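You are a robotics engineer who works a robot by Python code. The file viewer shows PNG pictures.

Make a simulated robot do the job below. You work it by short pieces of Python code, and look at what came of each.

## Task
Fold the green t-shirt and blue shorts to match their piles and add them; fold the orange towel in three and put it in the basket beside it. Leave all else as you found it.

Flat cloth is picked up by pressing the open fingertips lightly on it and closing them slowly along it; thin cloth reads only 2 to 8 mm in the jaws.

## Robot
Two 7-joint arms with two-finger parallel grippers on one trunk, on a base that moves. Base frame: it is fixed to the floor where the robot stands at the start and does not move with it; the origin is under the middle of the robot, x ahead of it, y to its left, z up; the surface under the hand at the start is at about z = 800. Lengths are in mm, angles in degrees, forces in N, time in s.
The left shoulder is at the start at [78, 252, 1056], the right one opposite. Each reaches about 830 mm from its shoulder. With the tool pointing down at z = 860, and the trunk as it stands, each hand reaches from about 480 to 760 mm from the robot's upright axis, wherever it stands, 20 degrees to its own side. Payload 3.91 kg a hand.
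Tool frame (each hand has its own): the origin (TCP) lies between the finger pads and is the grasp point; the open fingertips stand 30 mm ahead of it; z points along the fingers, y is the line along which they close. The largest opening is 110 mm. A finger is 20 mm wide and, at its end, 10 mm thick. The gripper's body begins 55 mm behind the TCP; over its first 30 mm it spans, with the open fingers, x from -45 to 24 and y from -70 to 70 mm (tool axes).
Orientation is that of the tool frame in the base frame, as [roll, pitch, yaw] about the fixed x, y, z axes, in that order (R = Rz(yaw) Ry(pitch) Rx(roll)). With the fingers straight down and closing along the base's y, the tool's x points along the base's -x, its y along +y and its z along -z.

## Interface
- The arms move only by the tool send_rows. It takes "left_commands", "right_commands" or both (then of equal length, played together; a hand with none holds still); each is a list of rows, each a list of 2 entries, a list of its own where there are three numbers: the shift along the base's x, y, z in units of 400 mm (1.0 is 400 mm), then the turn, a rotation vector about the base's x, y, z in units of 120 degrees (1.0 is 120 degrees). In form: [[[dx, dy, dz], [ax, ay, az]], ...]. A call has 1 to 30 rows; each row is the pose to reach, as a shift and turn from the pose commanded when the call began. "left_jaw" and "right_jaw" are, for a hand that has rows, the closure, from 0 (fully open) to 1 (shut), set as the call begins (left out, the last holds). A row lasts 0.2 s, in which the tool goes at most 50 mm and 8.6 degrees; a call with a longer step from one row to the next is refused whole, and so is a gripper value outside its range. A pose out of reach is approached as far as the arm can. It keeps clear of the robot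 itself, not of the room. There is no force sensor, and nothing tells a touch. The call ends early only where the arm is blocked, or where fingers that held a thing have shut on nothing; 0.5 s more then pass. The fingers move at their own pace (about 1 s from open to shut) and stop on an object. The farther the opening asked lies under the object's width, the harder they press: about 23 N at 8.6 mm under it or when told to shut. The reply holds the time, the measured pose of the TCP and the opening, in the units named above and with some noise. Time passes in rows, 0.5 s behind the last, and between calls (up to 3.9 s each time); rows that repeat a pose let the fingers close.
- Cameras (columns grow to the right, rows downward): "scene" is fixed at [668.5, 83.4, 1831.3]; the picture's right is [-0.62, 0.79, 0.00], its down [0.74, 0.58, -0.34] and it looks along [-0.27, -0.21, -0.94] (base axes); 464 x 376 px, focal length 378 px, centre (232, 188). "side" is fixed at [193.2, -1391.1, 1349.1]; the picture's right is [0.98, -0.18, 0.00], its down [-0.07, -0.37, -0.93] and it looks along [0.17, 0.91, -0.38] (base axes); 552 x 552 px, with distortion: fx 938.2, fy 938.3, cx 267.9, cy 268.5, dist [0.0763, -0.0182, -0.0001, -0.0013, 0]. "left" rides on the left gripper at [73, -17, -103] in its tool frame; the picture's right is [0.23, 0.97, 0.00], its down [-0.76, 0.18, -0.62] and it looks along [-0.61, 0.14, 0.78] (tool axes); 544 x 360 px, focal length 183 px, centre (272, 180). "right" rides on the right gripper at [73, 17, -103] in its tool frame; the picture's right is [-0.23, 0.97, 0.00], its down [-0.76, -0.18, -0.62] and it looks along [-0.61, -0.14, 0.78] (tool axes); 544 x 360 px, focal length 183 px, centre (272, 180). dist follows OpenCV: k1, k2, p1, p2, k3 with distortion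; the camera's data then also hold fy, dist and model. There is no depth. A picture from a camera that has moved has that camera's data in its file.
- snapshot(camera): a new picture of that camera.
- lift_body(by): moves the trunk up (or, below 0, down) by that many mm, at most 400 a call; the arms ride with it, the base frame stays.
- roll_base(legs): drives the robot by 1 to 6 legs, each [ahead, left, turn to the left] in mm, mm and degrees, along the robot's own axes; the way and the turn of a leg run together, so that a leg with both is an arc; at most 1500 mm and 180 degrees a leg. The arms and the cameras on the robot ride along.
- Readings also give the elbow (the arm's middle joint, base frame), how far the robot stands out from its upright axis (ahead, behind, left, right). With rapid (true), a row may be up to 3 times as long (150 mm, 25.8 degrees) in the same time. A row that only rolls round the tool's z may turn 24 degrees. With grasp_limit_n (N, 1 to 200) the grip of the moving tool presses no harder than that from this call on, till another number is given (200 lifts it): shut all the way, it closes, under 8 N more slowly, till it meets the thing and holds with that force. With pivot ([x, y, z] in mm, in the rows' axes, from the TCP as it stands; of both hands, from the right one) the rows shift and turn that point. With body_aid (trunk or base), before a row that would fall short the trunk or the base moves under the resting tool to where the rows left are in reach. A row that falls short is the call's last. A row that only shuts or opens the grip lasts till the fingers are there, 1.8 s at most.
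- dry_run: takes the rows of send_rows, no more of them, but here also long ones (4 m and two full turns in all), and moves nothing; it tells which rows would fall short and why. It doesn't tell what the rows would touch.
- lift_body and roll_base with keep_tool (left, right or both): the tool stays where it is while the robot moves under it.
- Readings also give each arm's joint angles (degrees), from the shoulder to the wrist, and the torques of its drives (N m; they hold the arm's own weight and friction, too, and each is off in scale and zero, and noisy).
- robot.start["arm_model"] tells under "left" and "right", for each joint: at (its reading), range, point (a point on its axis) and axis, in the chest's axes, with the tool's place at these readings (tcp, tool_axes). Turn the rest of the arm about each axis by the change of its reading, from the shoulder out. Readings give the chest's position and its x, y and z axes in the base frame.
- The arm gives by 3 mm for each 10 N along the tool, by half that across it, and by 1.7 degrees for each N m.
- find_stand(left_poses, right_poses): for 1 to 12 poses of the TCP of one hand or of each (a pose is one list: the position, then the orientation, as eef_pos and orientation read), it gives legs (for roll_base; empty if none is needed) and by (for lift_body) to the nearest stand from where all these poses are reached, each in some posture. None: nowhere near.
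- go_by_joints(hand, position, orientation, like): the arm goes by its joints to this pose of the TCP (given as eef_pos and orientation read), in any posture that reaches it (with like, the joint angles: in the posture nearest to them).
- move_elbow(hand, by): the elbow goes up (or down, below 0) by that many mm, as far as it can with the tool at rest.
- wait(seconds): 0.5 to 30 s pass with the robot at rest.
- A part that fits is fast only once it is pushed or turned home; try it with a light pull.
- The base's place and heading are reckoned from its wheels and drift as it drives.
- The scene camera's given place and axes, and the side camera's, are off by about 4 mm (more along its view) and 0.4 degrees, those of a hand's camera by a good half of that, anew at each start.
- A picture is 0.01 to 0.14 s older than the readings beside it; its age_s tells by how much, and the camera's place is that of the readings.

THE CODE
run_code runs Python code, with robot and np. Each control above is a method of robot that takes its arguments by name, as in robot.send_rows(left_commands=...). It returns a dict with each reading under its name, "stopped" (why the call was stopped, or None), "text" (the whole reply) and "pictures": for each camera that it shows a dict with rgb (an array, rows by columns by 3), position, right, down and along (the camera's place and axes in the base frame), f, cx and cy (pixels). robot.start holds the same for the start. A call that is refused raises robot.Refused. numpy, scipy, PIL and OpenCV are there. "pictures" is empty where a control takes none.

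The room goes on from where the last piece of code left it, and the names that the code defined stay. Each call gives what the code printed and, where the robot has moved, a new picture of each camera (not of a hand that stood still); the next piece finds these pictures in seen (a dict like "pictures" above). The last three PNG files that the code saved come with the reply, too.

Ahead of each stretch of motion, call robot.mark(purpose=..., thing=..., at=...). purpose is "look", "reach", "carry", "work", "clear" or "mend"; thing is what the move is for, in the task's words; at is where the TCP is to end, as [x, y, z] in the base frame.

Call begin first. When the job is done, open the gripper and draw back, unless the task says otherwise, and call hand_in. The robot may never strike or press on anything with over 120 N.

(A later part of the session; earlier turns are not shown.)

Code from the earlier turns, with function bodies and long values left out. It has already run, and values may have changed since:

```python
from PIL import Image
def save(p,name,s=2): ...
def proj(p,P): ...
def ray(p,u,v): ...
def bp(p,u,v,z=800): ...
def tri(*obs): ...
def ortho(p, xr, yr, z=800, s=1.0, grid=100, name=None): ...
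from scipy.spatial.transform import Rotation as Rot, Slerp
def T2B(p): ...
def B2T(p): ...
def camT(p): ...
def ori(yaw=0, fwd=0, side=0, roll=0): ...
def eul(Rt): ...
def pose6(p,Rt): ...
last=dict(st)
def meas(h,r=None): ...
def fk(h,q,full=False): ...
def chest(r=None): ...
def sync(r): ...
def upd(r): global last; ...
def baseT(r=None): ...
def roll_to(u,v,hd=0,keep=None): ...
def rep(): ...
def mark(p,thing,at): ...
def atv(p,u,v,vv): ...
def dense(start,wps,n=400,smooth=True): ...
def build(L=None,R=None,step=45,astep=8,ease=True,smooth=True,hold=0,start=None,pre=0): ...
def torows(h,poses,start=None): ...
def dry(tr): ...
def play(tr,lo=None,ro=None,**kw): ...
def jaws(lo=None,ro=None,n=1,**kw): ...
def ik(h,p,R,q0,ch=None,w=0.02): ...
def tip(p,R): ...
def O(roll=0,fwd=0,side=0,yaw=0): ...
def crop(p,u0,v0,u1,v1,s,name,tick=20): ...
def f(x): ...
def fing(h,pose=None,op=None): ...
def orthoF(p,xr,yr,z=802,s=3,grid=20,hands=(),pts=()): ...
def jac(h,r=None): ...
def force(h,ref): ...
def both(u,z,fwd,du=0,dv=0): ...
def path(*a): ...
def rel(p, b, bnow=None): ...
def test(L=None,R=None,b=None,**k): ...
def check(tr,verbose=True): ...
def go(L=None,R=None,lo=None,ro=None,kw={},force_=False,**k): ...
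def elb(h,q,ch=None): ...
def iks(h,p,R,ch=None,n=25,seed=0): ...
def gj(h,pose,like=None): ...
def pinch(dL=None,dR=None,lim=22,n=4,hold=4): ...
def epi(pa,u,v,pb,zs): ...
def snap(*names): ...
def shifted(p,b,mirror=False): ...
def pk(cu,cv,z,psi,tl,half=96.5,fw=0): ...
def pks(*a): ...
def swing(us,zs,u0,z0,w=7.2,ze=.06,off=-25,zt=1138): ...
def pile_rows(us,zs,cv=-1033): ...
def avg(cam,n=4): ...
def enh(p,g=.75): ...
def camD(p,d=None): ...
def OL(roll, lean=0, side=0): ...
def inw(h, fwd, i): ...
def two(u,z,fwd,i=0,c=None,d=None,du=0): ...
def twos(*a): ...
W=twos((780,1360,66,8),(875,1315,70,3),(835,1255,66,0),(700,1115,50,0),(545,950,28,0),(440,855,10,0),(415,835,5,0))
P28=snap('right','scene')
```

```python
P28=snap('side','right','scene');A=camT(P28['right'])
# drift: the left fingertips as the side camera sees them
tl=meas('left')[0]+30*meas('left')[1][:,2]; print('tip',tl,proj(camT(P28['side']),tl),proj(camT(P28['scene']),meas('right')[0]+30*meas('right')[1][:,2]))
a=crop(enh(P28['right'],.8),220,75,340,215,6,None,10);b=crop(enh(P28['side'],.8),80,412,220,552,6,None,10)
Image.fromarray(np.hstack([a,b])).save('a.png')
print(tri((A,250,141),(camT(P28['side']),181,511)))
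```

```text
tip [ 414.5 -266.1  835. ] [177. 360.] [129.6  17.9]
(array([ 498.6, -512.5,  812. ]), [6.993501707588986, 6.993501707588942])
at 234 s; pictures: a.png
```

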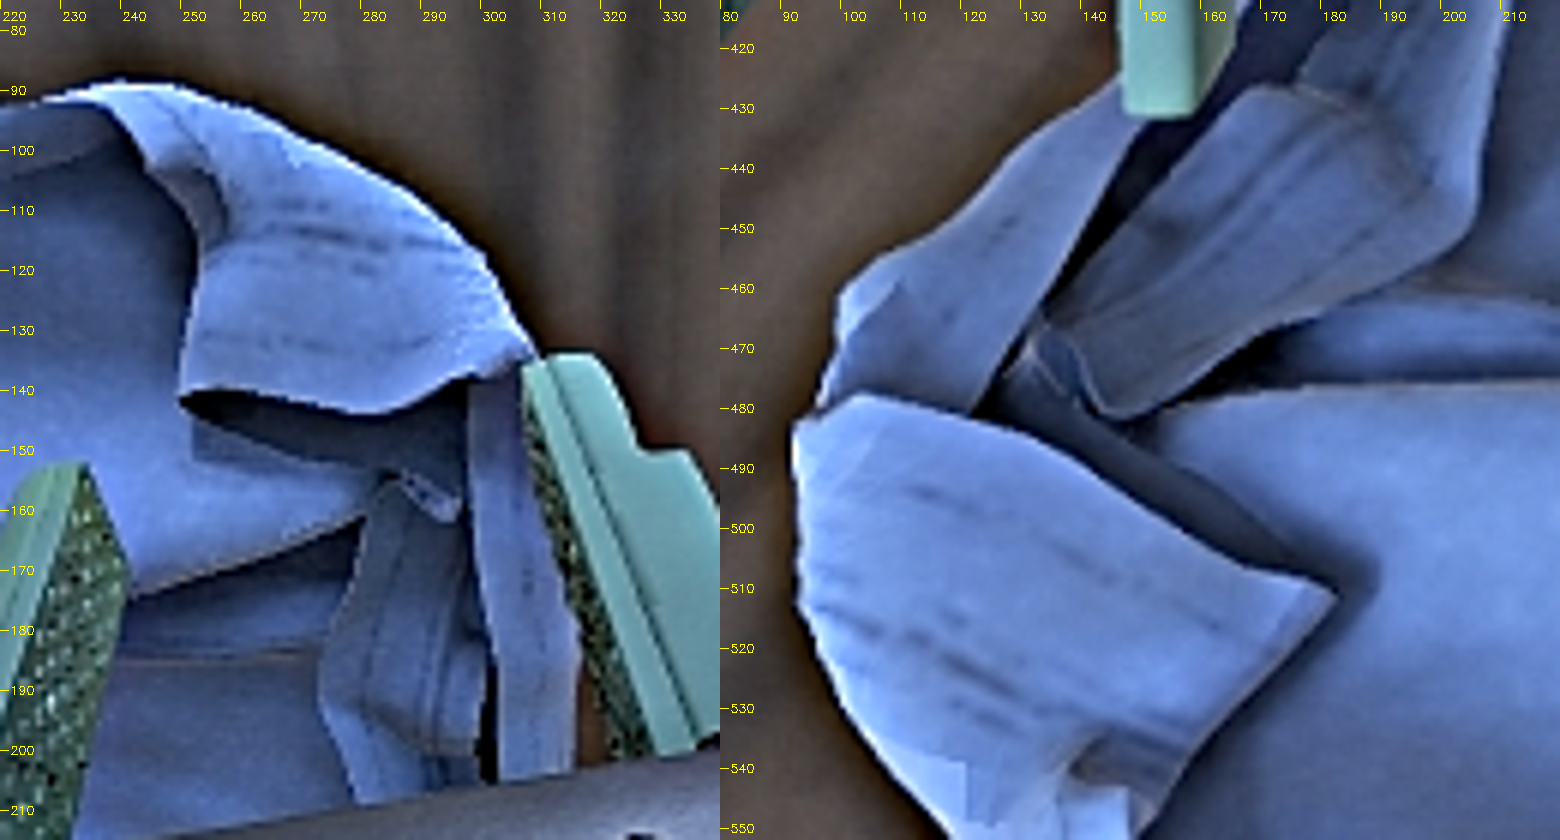

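```python
DR=np.array([-7,-5,0.])
mark('reach','blue shorts',[485,-520,850])
RR=O(10,0)
go(R=[tip([470,-545,920],O(50)),tip([485,-520,880],RR)],ro=50)
P29=snap('right');A2=camT(P29['right'])
crop(enh(P29['right'],.8),170,40,370,220,5,'a.png',10);
```

```text
right at [ 485.1 -519.   910.1] err [0.1 1.  0.1] ang 0.2 open 50.5
at 237 s; pictures: scene, right, side, a.png
```

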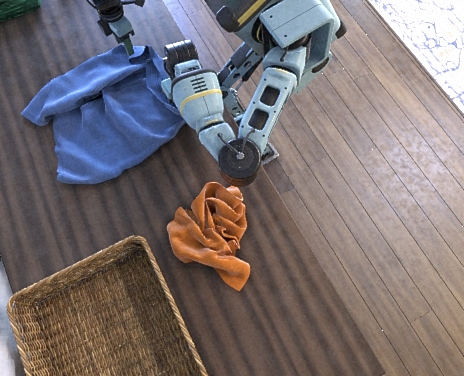

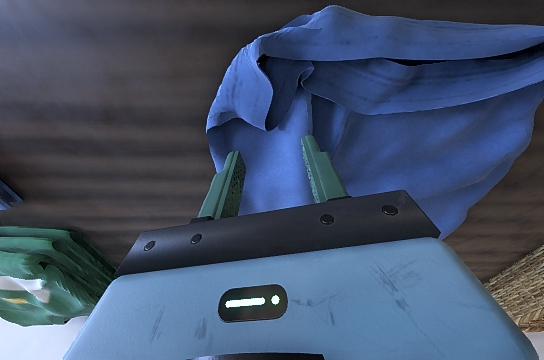

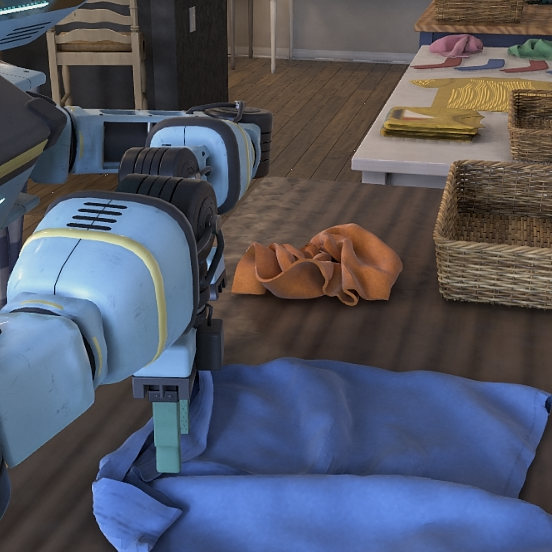

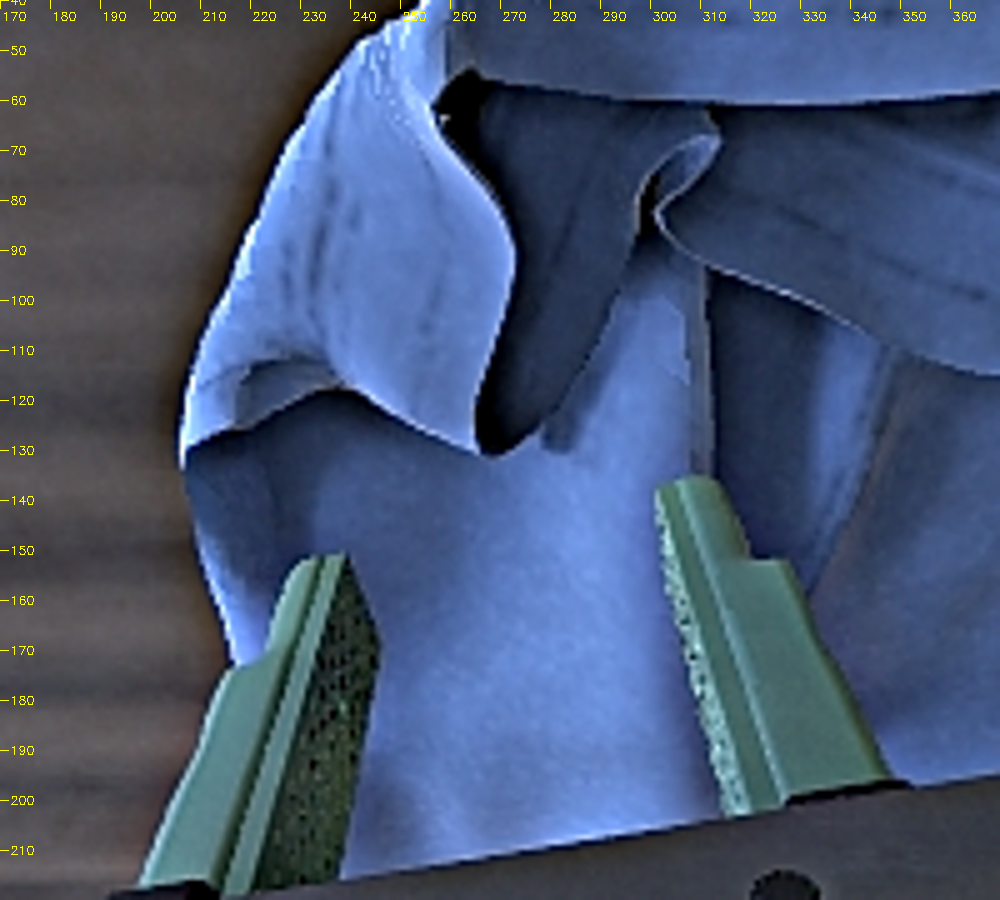

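```python
for a,b in[((250,141.5),(267,131)),((281,144),(273,90)),((254,117),(237,117)),((252,151),(282,130))]:
    X,e=tri((A,*a),(A2,*b));print(X.round(),np.round(e,1))
```

```text
[ 490. -525.  829.] [0.5 0.5]
[ 448. -516.  839.] [0.8 0.8]
[ 475. -555.  824.] [0.4 0.4]
[ 492. -509.  826.] [0.2 0.2]
at 237 s; pictures: none, as the robot has not moved
```

```python
RR=O(8,0)
go(R=[tip([476,-527,845],RR),tip([475,-527,819],RR)],step=20)
pinch(None,[0,-6,0],n=3,hold=4)
```

```text
right at [ 474.8 -526.8  849.4] err [-0.2  0.2  0.4] ang 0.1 open 50.5
right at [ 475.1 -532.4  850. ] err [0.1 0.6 1. ] ang 0.1 open 1.2
at 240 s; pictures: scene, right, side
```

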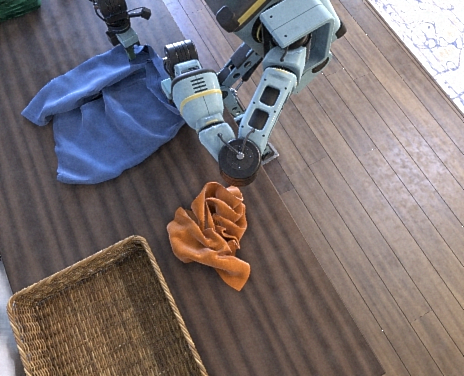

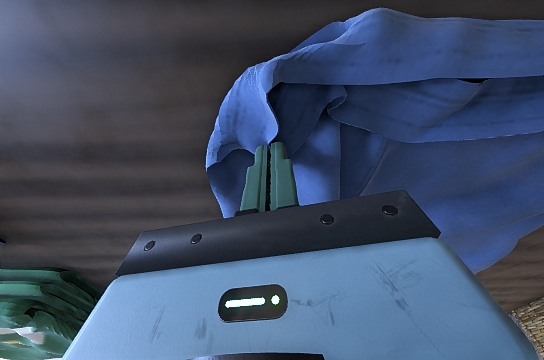

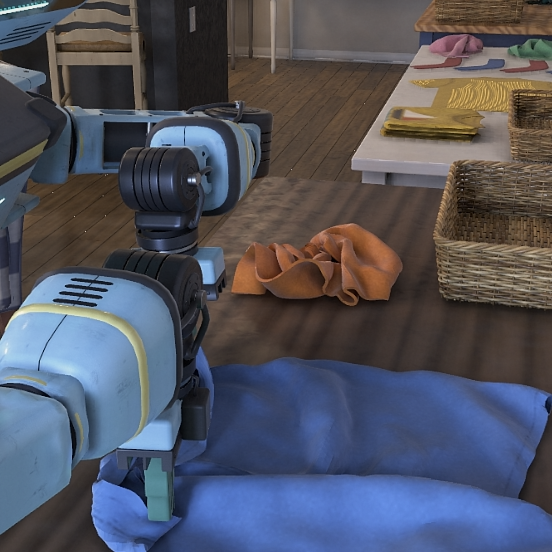

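```python
def two(u,z,fwd,d,c=-420,rr=-60):
    return tip([u,c+d/2,z],O(-90,fwd)),tip([u,c-d/2,z],O(rr,fwd))
W=twos((480,900,5,300,-412,-20),(540,1020,20,325,-420,-50),(620,1170,42,338,-420,-58),(700,1310,62,342,-420,-60))
mark('work','blue shorts',[700,-420,1320])
go(*W,step=32,kw=dict(grasp_limit_n=200)); rep()
```

```text
left at [ 672.8 -248.8 1324.1] err [-0.7  0.2  0. ] ang 0.3 open 2.6
right at [ 673.5 -590.1 1324.1] err [0.  0.9 0. ] ang 0.3 open 1.0
left [ 672.8 -248.8 1324.1] z [ 0.9 -0.  -0.5] y [ 0.5 -0.   0.9] open 2.6 q [155, 29, -72, 85, 64, -90, -39] elb [ 396.  -25. 1229.]
right [ 673.5 -590.1 1324.1] z [ 0.9  0.  -0.5] y [0.4 0.5 0.8] open 1.0 q [156, 30, -73, 84, 66, -89, 110] elb [ 388. -809. 1231.]
t 244.0 base [  64.1 -413.3   -0.8] chest [ 126. -414. 1068.] out [640.0, 310.0, 470.0, 470.0] trunk [-319.0, 195.0]
at 244 s; pictures: scene, right, left, side
```

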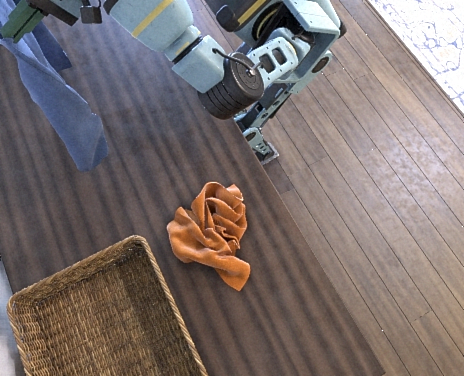

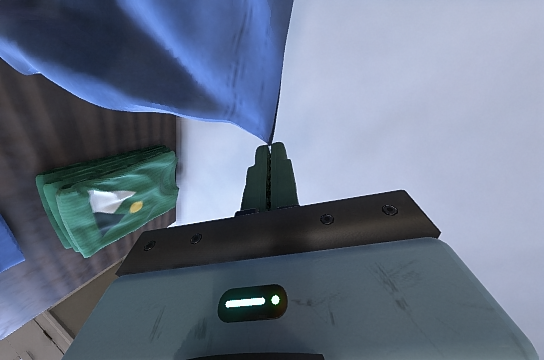

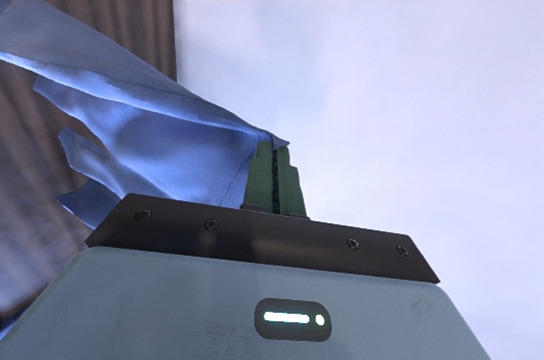

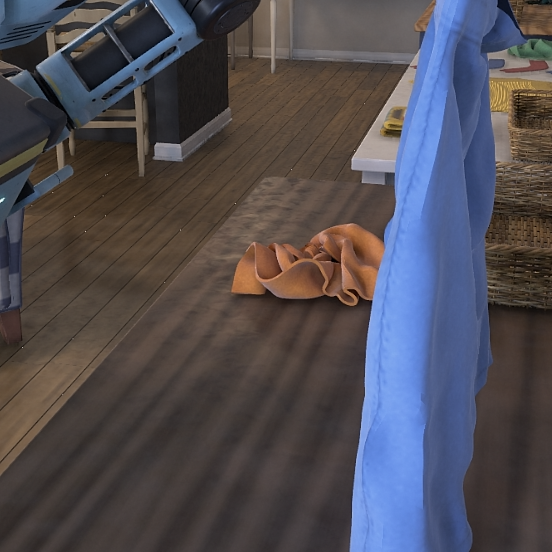

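```python
W=twos((800,1310,66,342),(875,1295,70,342),(840,1245,66,342),(700,1100,50,342),(545,940,28,342),(430,848,10,342,-420,-50),(398,822,5,342,-420,-45))
go(*W,step=36); rep()
```

```text
24 rows left hand would fall short: row 23, 24 (row 23: joint 4 at its end (1 is at the shoulder); short by 7.0 mm and 1.0 degrees; the last pose is in reach with the trunk moved by 50.0 mm; with body_aid the robot looks for a place from which the rows are in reach)
right hand would fall short: row 23, 24 (row 23: joint 4 at its end (1 is at the shoulder); short by 6.0 mm and 1.0 degrees; the last pose is in reach with the trunk moved by 50.0 mm; with body_aid the robot looks for a place from which the rows are in reach)
Traceback (most recent call last):
  File "code118", line 3, in <module>
    go(*W,step=36); rep()
    ~~^^^^^^^^^^^^
  File "code25", line 10, in go
    if not check(tr) and not force_: raise RuntimeError('not in reach; nothing moved')
                                     ^^^^^^^^^^^^^^^^^^^^^^^^^^^^^^^^^^^^^^^^^^^^^^^^^
RuntimeError: not in reach; nothing moved
at 249 s; pictures: scene, side
```

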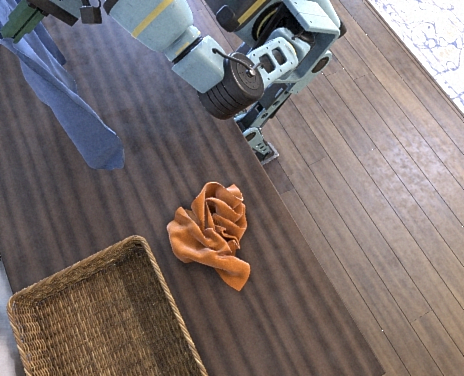

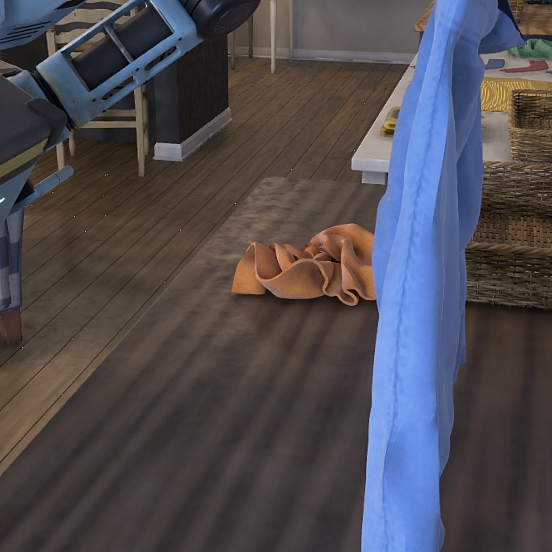

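```python
W=twos((800,1310,66,342),(875,1295,70,342),(840,1245,66,342),(700,1100,50,342),(545,940,25,342),(430,848,3,342,-420,-50),(398,822,-3,342,-420,-45))
go(*W,step=36); rep()
```

```text
left at [ 398.7 -248.7  852.5] err [-0.8  0.3  0.5] ang 0.2 open 2.6
right at [ 399.  -590.5  851.9] err [-0.5  0.5 -0.1] ang 0.1 open 1.0
left [ 398.7 -248.7  852.5] z [-0.1 -0.  -1. ] y [ 1.  -0.  -0.1] open 2.6 q [116, 47, -87, 140, 89, -92, 3] elb [ 394.   60. 1032.]
right [ 399.  -590.5  851.9] z [-0.1  0.  -1. ] y [ 0.7  0.7 -0. ] open 1.0 q [116, 49, -86, 140, 89, -92, 136] elb [ 381. -898. 1030.]
t 258.5 base [  64.1 -413.3   -0.8] chest [ 126. -414. 1067.] out [400.0, 310.0, 540.0, 550.0] trunk [-319.0, 195.0]
at 259 s; pictures: scene, right, left, side
```

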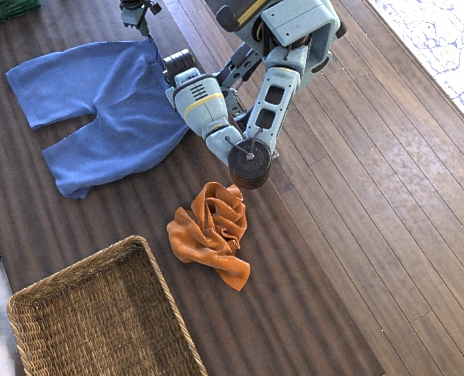

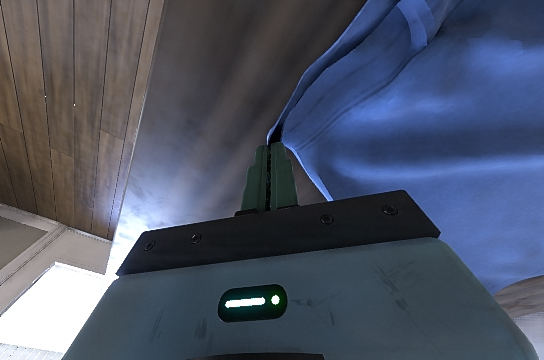

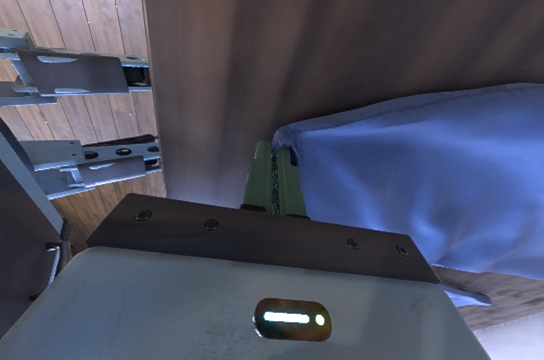

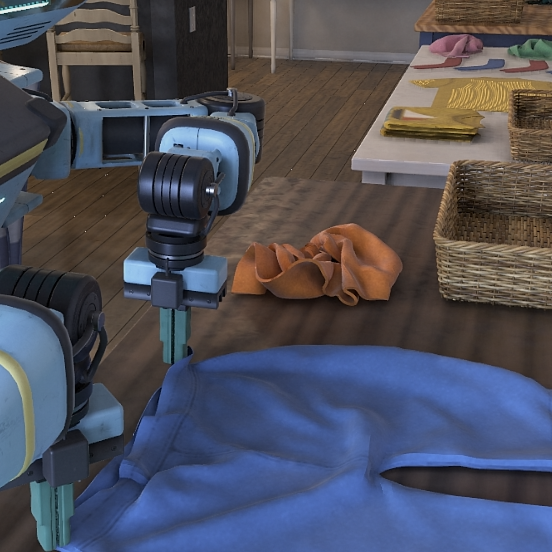

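```python
mark('clear','blue shorts',[480,-420,1000])
go(*twos((395,814,-3,344,-420,-45)),step=10)
jaws(34,34)
go([tip([388,-245,860],O(-90,-6)),tip([480,-250,980],O(-60,0))],[tip([388,-596,860],O(-45,-6)),tip([470,-600,980],O(20,0))],lo=60,ro=60,step=38)
P30=snap('right','scene','left')
ims=[orthoF(enh(P30[k],.85),(330,950),(-760,-80),z=806,s=1.15,grid=50) for k in('scene','right')]
Image.fromarray(np.hstack(ims)).save('a.png')
```

```text
left at [ 395.6 -247.3  844.3] err [-0.9  0.7  0.3] ang 0.3 open 2.6
right at [ 395.7 -591.   844.4] err [-0.9  1.   0.4] ang 0.2 open 1.0
left at [ 395.8 -247.2  844.5] err [-0.8  0.8  0.5] ang 0.0 open 33.5
right at [ 395.6 -591.1  844.4] err [-1.   0.9  0.4] ang 0.2 open 34.2
left at [ 480.  -249.4 1010.6] err [0.  0.6 0.6] ang 0.1 open 59.5
right at [ 469.7 -599.6 1009.9] err [-0.3  0.4 -0.1] ang 0.2 open 60.2
at 263 s; pictures: scene, right, left, side, a.png
```

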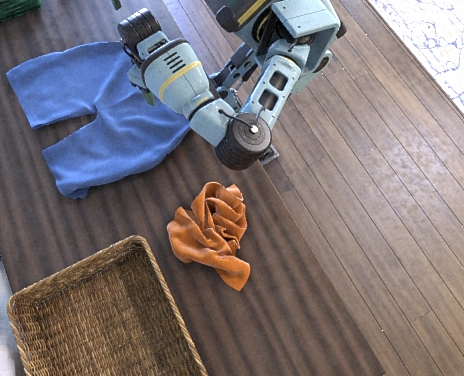

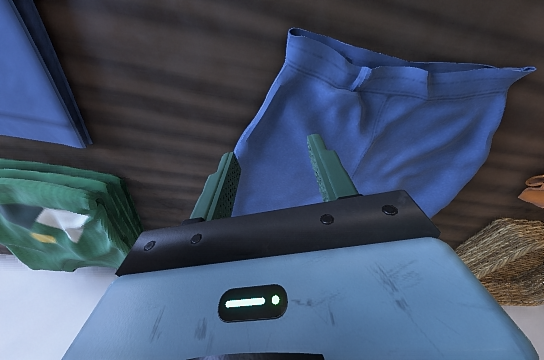

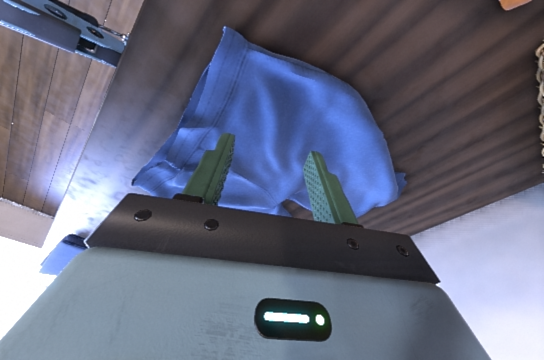

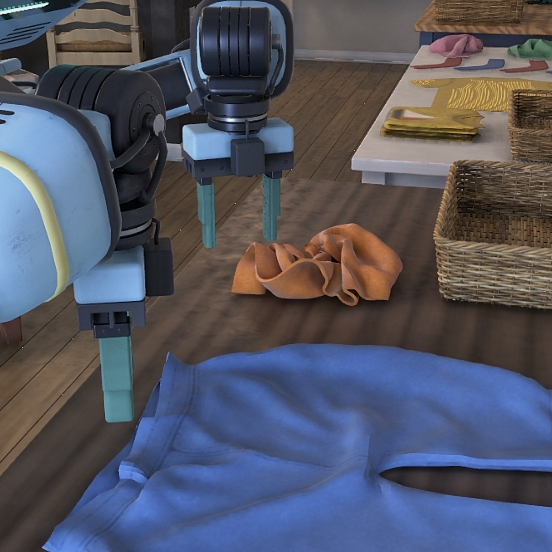

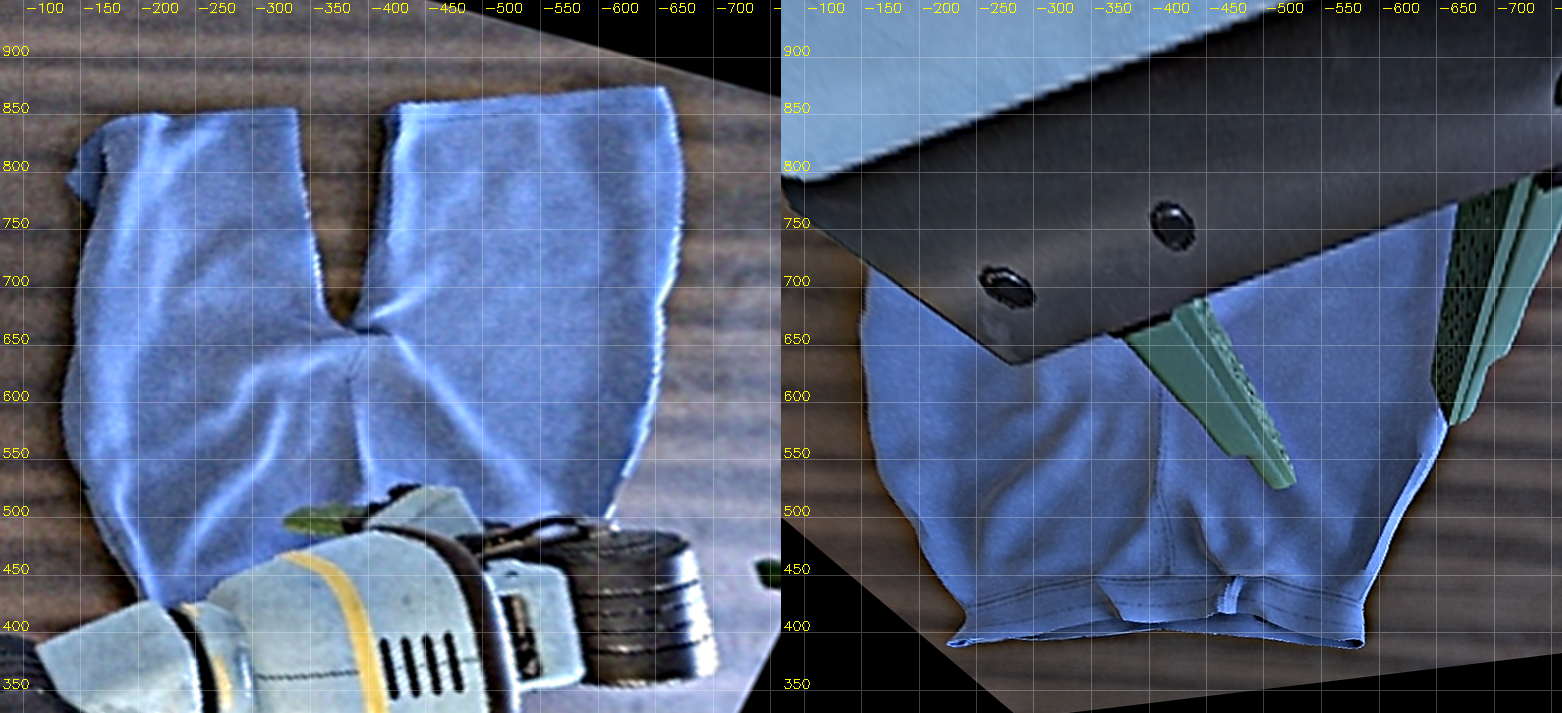

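```python
b=(110,-720,45)
test([tip([425,-408,900],O(0)),tip([425,-408,800],O(0)),tip([440,-400,1000],O(-10,10))],[tip([790,-388,900],O(180,12)),tip([790,-388,800],O(180,12)),tip([760,-450,1000],O(170,20))],b=b)
mark('reach','blue shorts',[425,-408,900])
roll_to(*b); rep()
```

```text
(110, -720, 45) every row is in reach
base [ 115.6 -721.5   43.7] None
left [ 295.6 -313.2 1010. ] z [-0. -0. -1.] y [ 0.3  1.  -0. ] open 59.5 q [135, 42, -78, 120, 109, -103, 21] elb [  40. -160. 1121.]
right [ 532.8 -571.2 1009.9] z [ 0.  0. -1.] y [-0.9  0.4  0. ] open 60.2 q [134, 46, -76, 122, 109, -104, 60] elb [ 673. -834. 1114.]
t 266.0 base [ 115.6 -721.5   43.7] chest [ 158. -678. 1067.] out [480.0, 310.0, 530.0, 540.0] trunk [-319.0, 196.0]
at 266 s; pictures: scene, right, left, side
```

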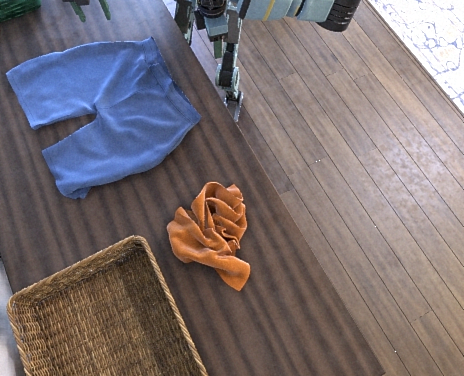

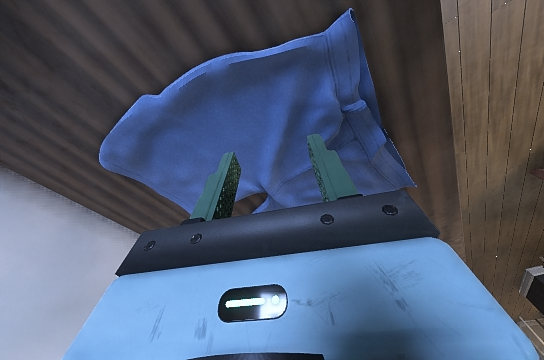

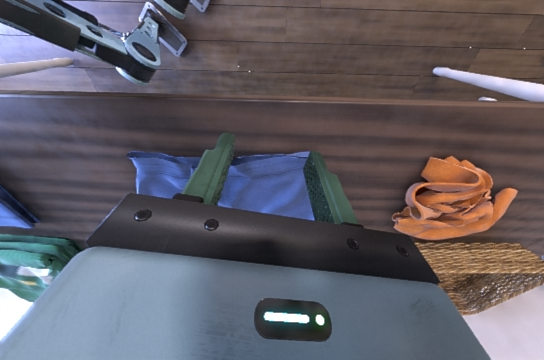

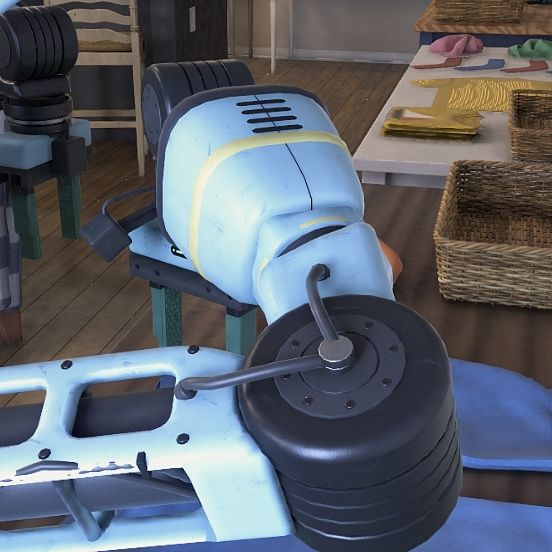

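```python
P31=dict(seen)
go([tip([400,-385,930],O(-5)),tip([425,-405,870],O(0))],[tip([700,-440,950],O(130,8)),tip([790,-388,875],O(180,12))],lo=48,ro=110)
P32=snap('left','right')
a=orthoF(enh(P31['scene'],.85),(350,900),(-720,-100),z=806,s=1.2,grid=50)
b=orthoF(enh(P32['left'],.85),(350,900),(-620,-200),z=806,s=1.2,grid=50,hands=['left'])
c=orthoF(enh(P32['right'],.85),(350,900),(-560,-220),z=806,s=1.2,grid=50,hands=['right'])
Image.fromarray(np.hstack([a,b,c])).save('a.png')
```

```text
left at [ 425.2 -406.2  900. ] err [ 0.2 -1.2  0. ] ang 0.3 open 47.4
right at [ 784.2 -388.8  904.5] err [ 0.4 -0.8  0.2] ang 0.2 open 110.0
at 270 s; pictures: scene, right, left, side, a.png
```

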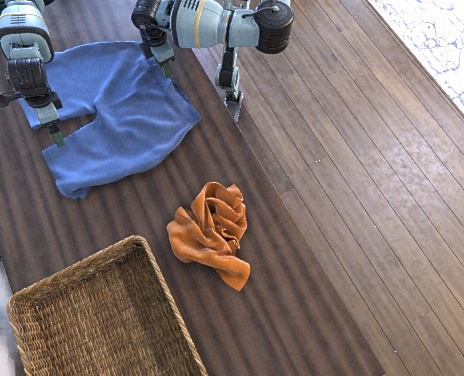

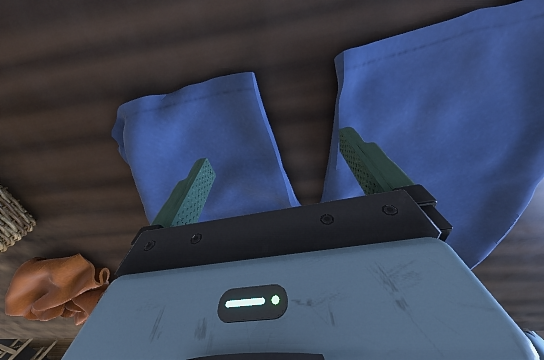

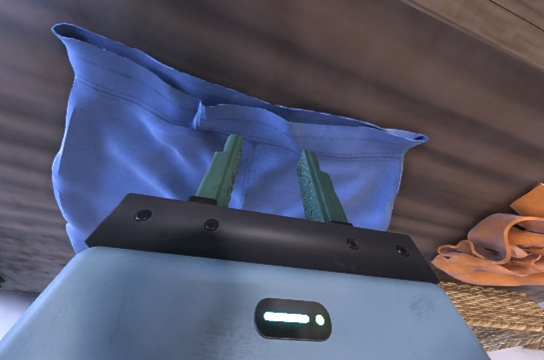

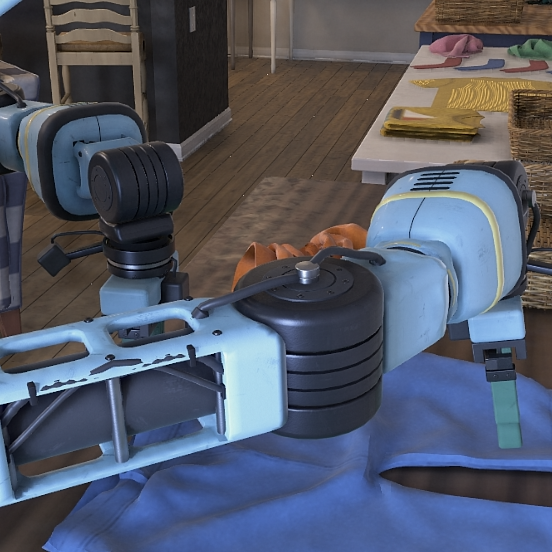

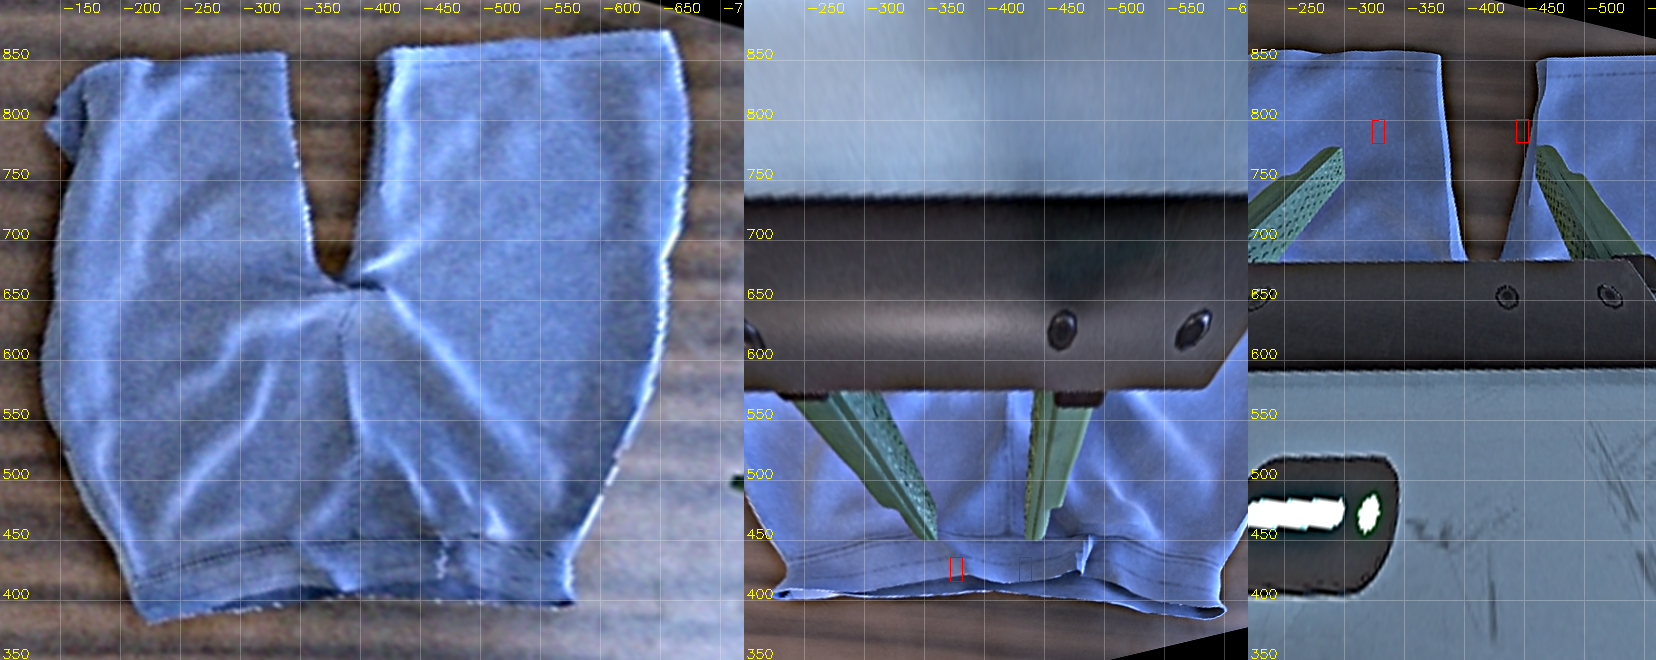

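```python
RL=O(-1);RR=O(179,10)
go([tip([434,-415,820],RL)],[tip([795,-420,822],RR)],step=30);ref=dict(last)
go([tip([434,-415,799],RL)],[tip([795,-420,802],RR)],step=10);print(force('left',ref),force('right',ref))
```

```text
left at [ 434.9 -415.6  850.8] err [ 0.9 -0.6  0.8] ang 0.4 open 47.4
right at [ 790.6 -420.3  852.2] err [ 0.8 -0.3  0.7] ang 0.2 open 110.0
left at [ 434.3 -415.9  832.2] err [ 0.3 -0.9  3.2] ang 0.1 open 47.4
right at [ 789.8 -420.2  836. ] err [ 0.1 -0.2  4.5] ang 0.5 open 109.8
[3.5 0.5 3.2] [-0.8 -0.4  7.5]
at 272 s; pictures: scene, right, left, side
```

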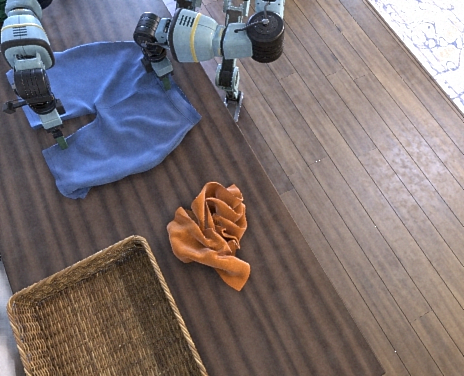

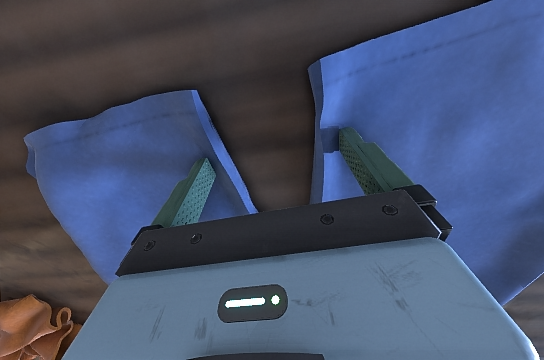

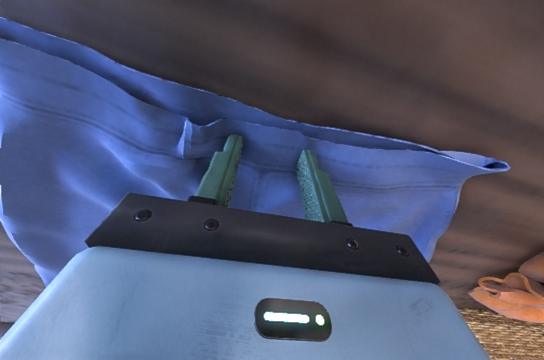

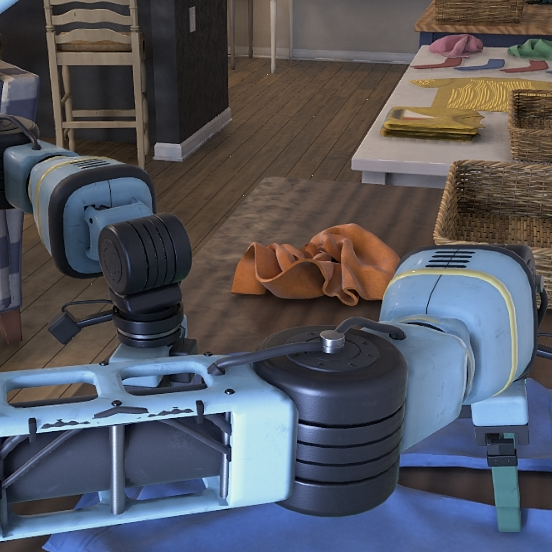

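```python
pinch([0,0,0],[0,0,1],n=2,hold=9);
```

```text
left at [ 434.5 -416.2  833.2] err [ 0.5 -1.2  4.2] ang 0.4 open 7.0
right at [ 788.8 -419.4  835.7] err [-0.9  0.6  3.2] ang 0.3 open 7.5
at 279 s; pictures: scene, right, left, side
```

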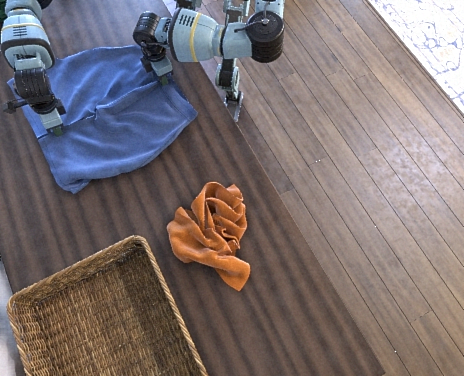

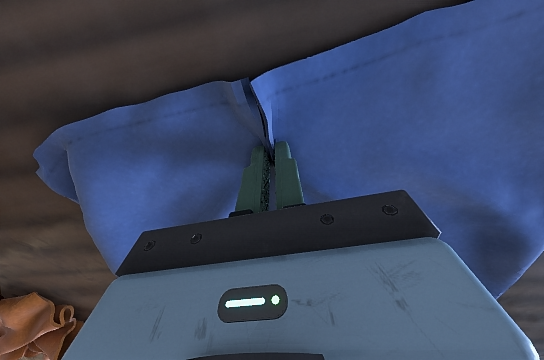

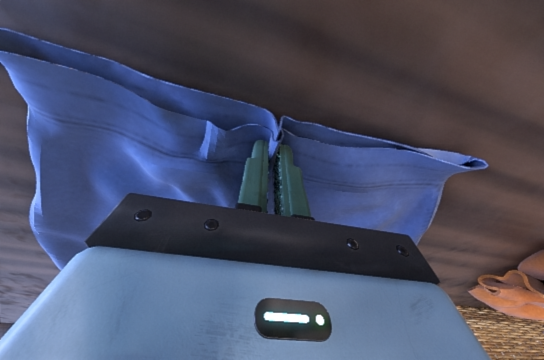

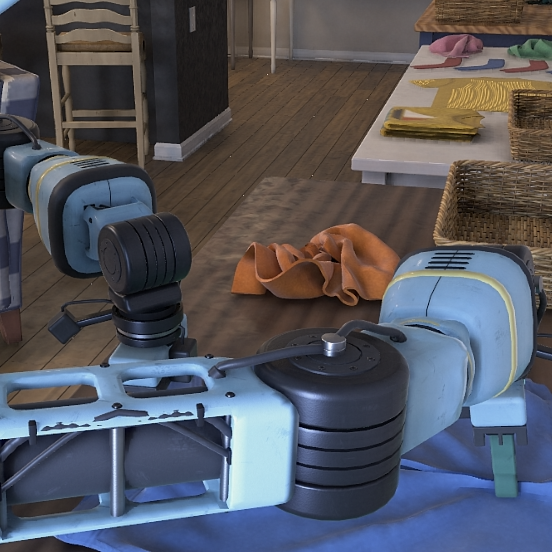

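```python
def pair(cu,cv,z,psi,tl,half,lL=0,lR=0,rl=-90,rr=90,dz=0):
    d=half*np.array([-np.sin(np.radians(psi)),np.cos(np.radians(psi)),0]);c=np.array([cu,cv,z]);d[2]=dz/2
    f=lambda roll,l:ori(psi,tl,0,roll)@Rot.from_euler('y',-l,degrees=True).as_matrix()
    return tip(c+d,f(rl,lL)),tip(c-d,f(rr,lR))
def pairs(*a):
    w=[pair(*x) for x in a]; return [x[0] for x in w],[x[1] for x in w]
W=pairs((614,-417,860,89,0,181,0,-10),(605,-412,960,84,5,183,0,-12),(575,-385,1060,66,18,184,0,-8),(520,-335,1135,44,32,184,0,0))
mark('work','blue shorts',[520,-335,1160])
go(*W,step=30,astep=6,kw=dict(grasp_limit_n=200)); rep()
```

```text
left at [ 381.3 -214.6 1160.4] err [ 0.5 -0.9 -0. ] ang 0.3 open 5.3
right at [ 636.4 -478.6 1160.3] err [ 0.1 -0.2 -0.1] ang 0.2 open 3.6
left [ 381.3 -214.6 1160.4] z [ 0.4  0.4 -0.8] y [0.6 0.6 0.5] open 5.3 q [150, 38, -78, 100, 88, -99, -28] elb [  48. -184. 1191.]
right [ 636.4 -478.6 1160.3] z [ 0.4  0.4 -0.8] y [-0.6 -0.6 -0.5] open 3.6 q [148, 39, -76, 100, 87, -100, -29] elb [ 651. -811. 1184.]
t 282.7 base [ 115.7 -721.8   43.8] chest [ 158. -678. 1067.] out [570.0, 310.0, 500.0, 510.0] trunk [-319.0, 196.0]
at 283 s; pictures: scene, right, left, side
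```

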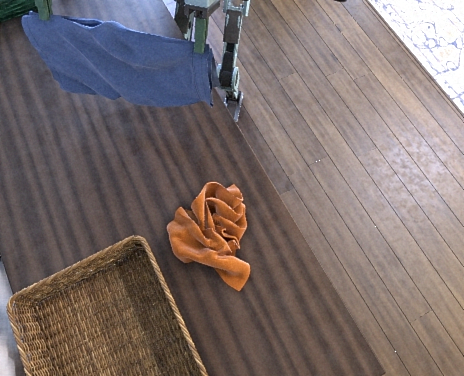

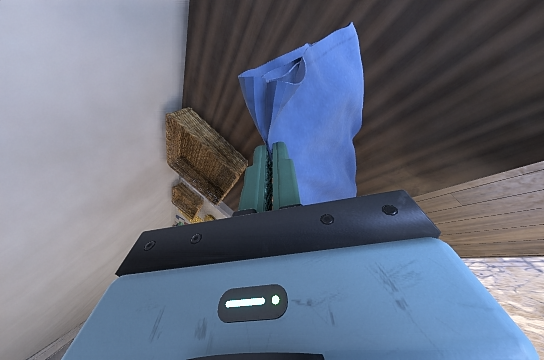

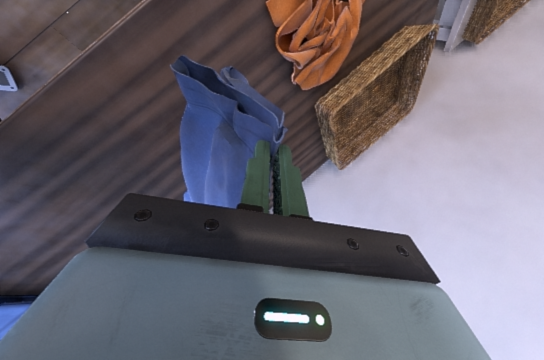

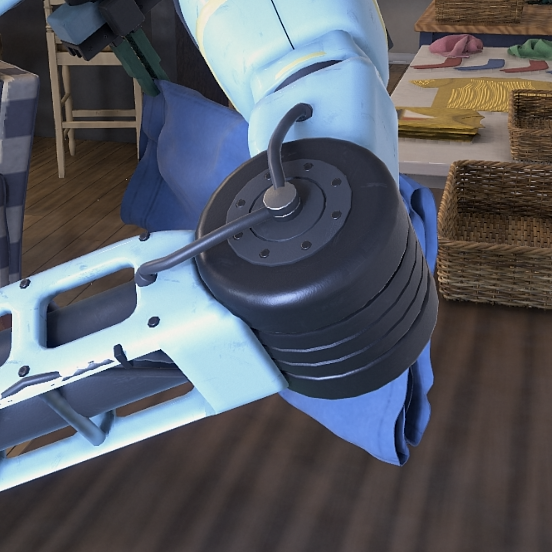

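```python
roll_to(70,-430,1.5); rep()
```

```text
base [  65.8 -425.7    3. ] None
left [ 597.7 -215.8 1160.3] z [ 0.5  0.  -0.8] y [0.8 0.1 0.5] open 5.3 q [150, 38, -78, 100, 88, -99, -28] elb [ 365.   25. 1191.]
right [ 618.3 -582.8 1160. ] z [ 0.5  0.  -0.8] y [-0.8 -0.1 -0.5] open 3.6 q [148, 39, -76, 100, 87, -100, -29] elb [ 413. -845. 1183.]
t 289.6 base [  65.8 -425.7    3. ] chest [ 125. -422. 1068.] out [570.0, 310.0, 500.0, 510.0] trunk [-319.0, 195.0]
at 290 s; pictures: scene, right, left, side
```

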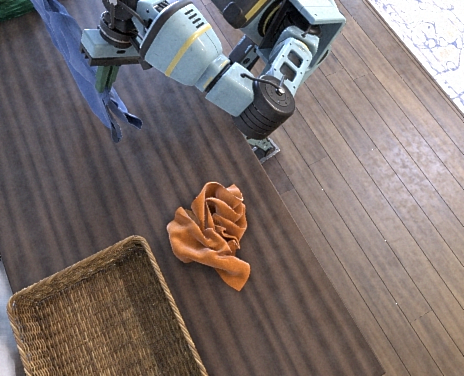

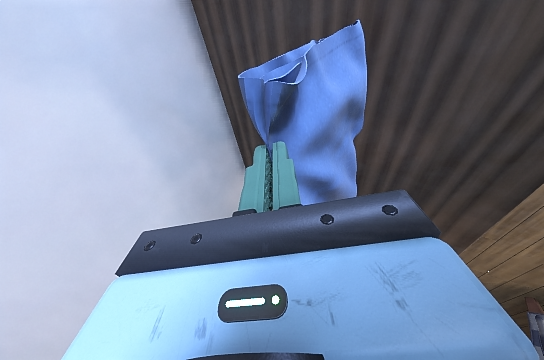

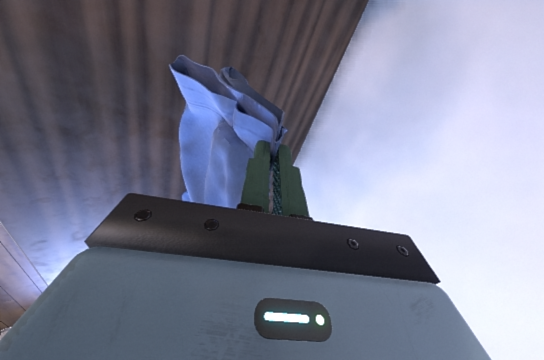

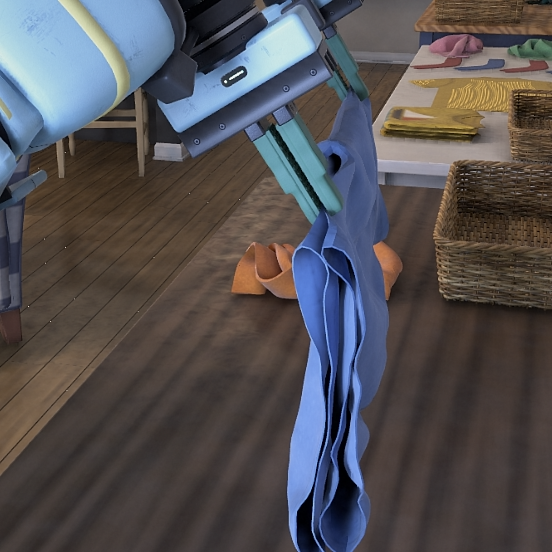

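```python
W=pairs((720,-398,1122,2,42,184),(805,-398,1085,1,52,184),(770,-398,1035,1,48,184),(645,-398,915,1,32,184),(545,-398,840,1,22,184),(500,-398,822,1,20,184))
mark('work','blue shorts',[500,-398,850])
go(*W,step=30)
```

```text
left at [ 486.6 -213.8  850. ] err [ 0.   0.4 -0.2] ang 0.1 open 5.3
right at [ 492.6 -582.   850. ] err [-0.4  0.1 -0.2] ang 0.2 open 3.6
at 295 s; pictures: scene, right, left, side
```

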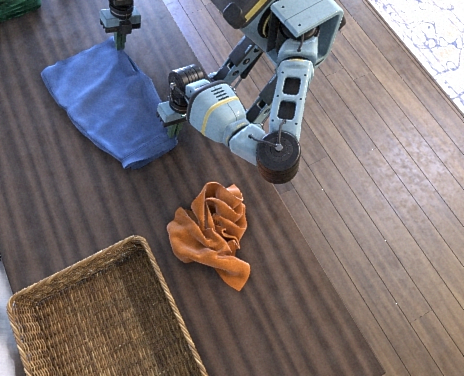

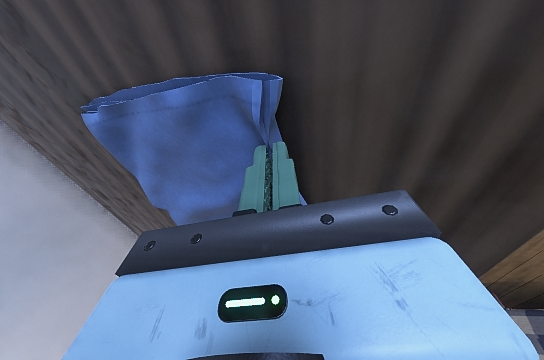

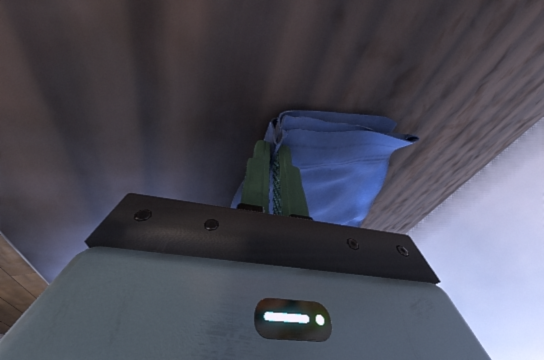

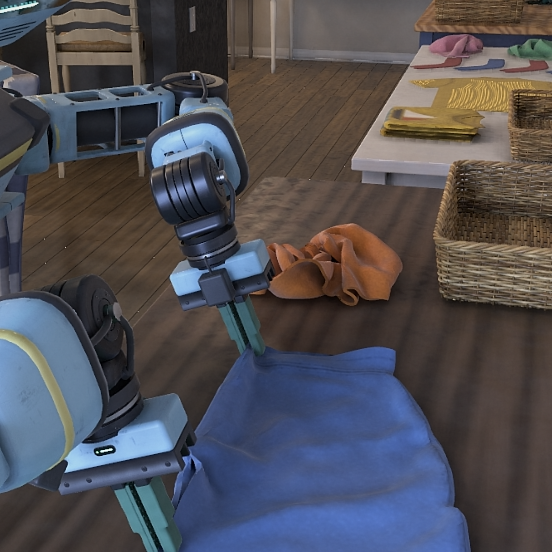

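```python
mark('clear','blue shorts',[470,-398,1000])
jaws(30,30)
go([tip([478,-213,835],O(-90,18)),tip([470,-210,880],O(-90,12)),tip([490,-240,980],O(-60,4))],[tip([484,-582,835],O(90,18)),tip([476,-585,880],O(90,12)),tip([500,-560,980],O(60,4))],step=38)
P33=snap('right','scene','left')
ims=[orthoF(enh(P33[k],.85),(420,820),(-680,-130),z=808,s=1.0,grid=50) for k in('scene','left','right')]
Image.fromarray(np.hstack(ims)).save('a.png')
```

```text
left at [ 486.9 -213.8  850. ] err [ 0.4  0.4 -0.2] ang 0.1 open 30.3
right at [ 492.8 -582.   850. ] err [-0.2  0.1 -0.2] ang 0.2 open 29.6
left at [ 487.9 -240.3 1010.2] err [-0.  -0.3  0.3] ang 0.2 open 30.3
right at [ 497.9 -560.2 1010.6] err [ 0.  -0.2  0.7] ang 0.2 open 29.6
at 302 s; pictures: scene, right, left, side, a.png
```

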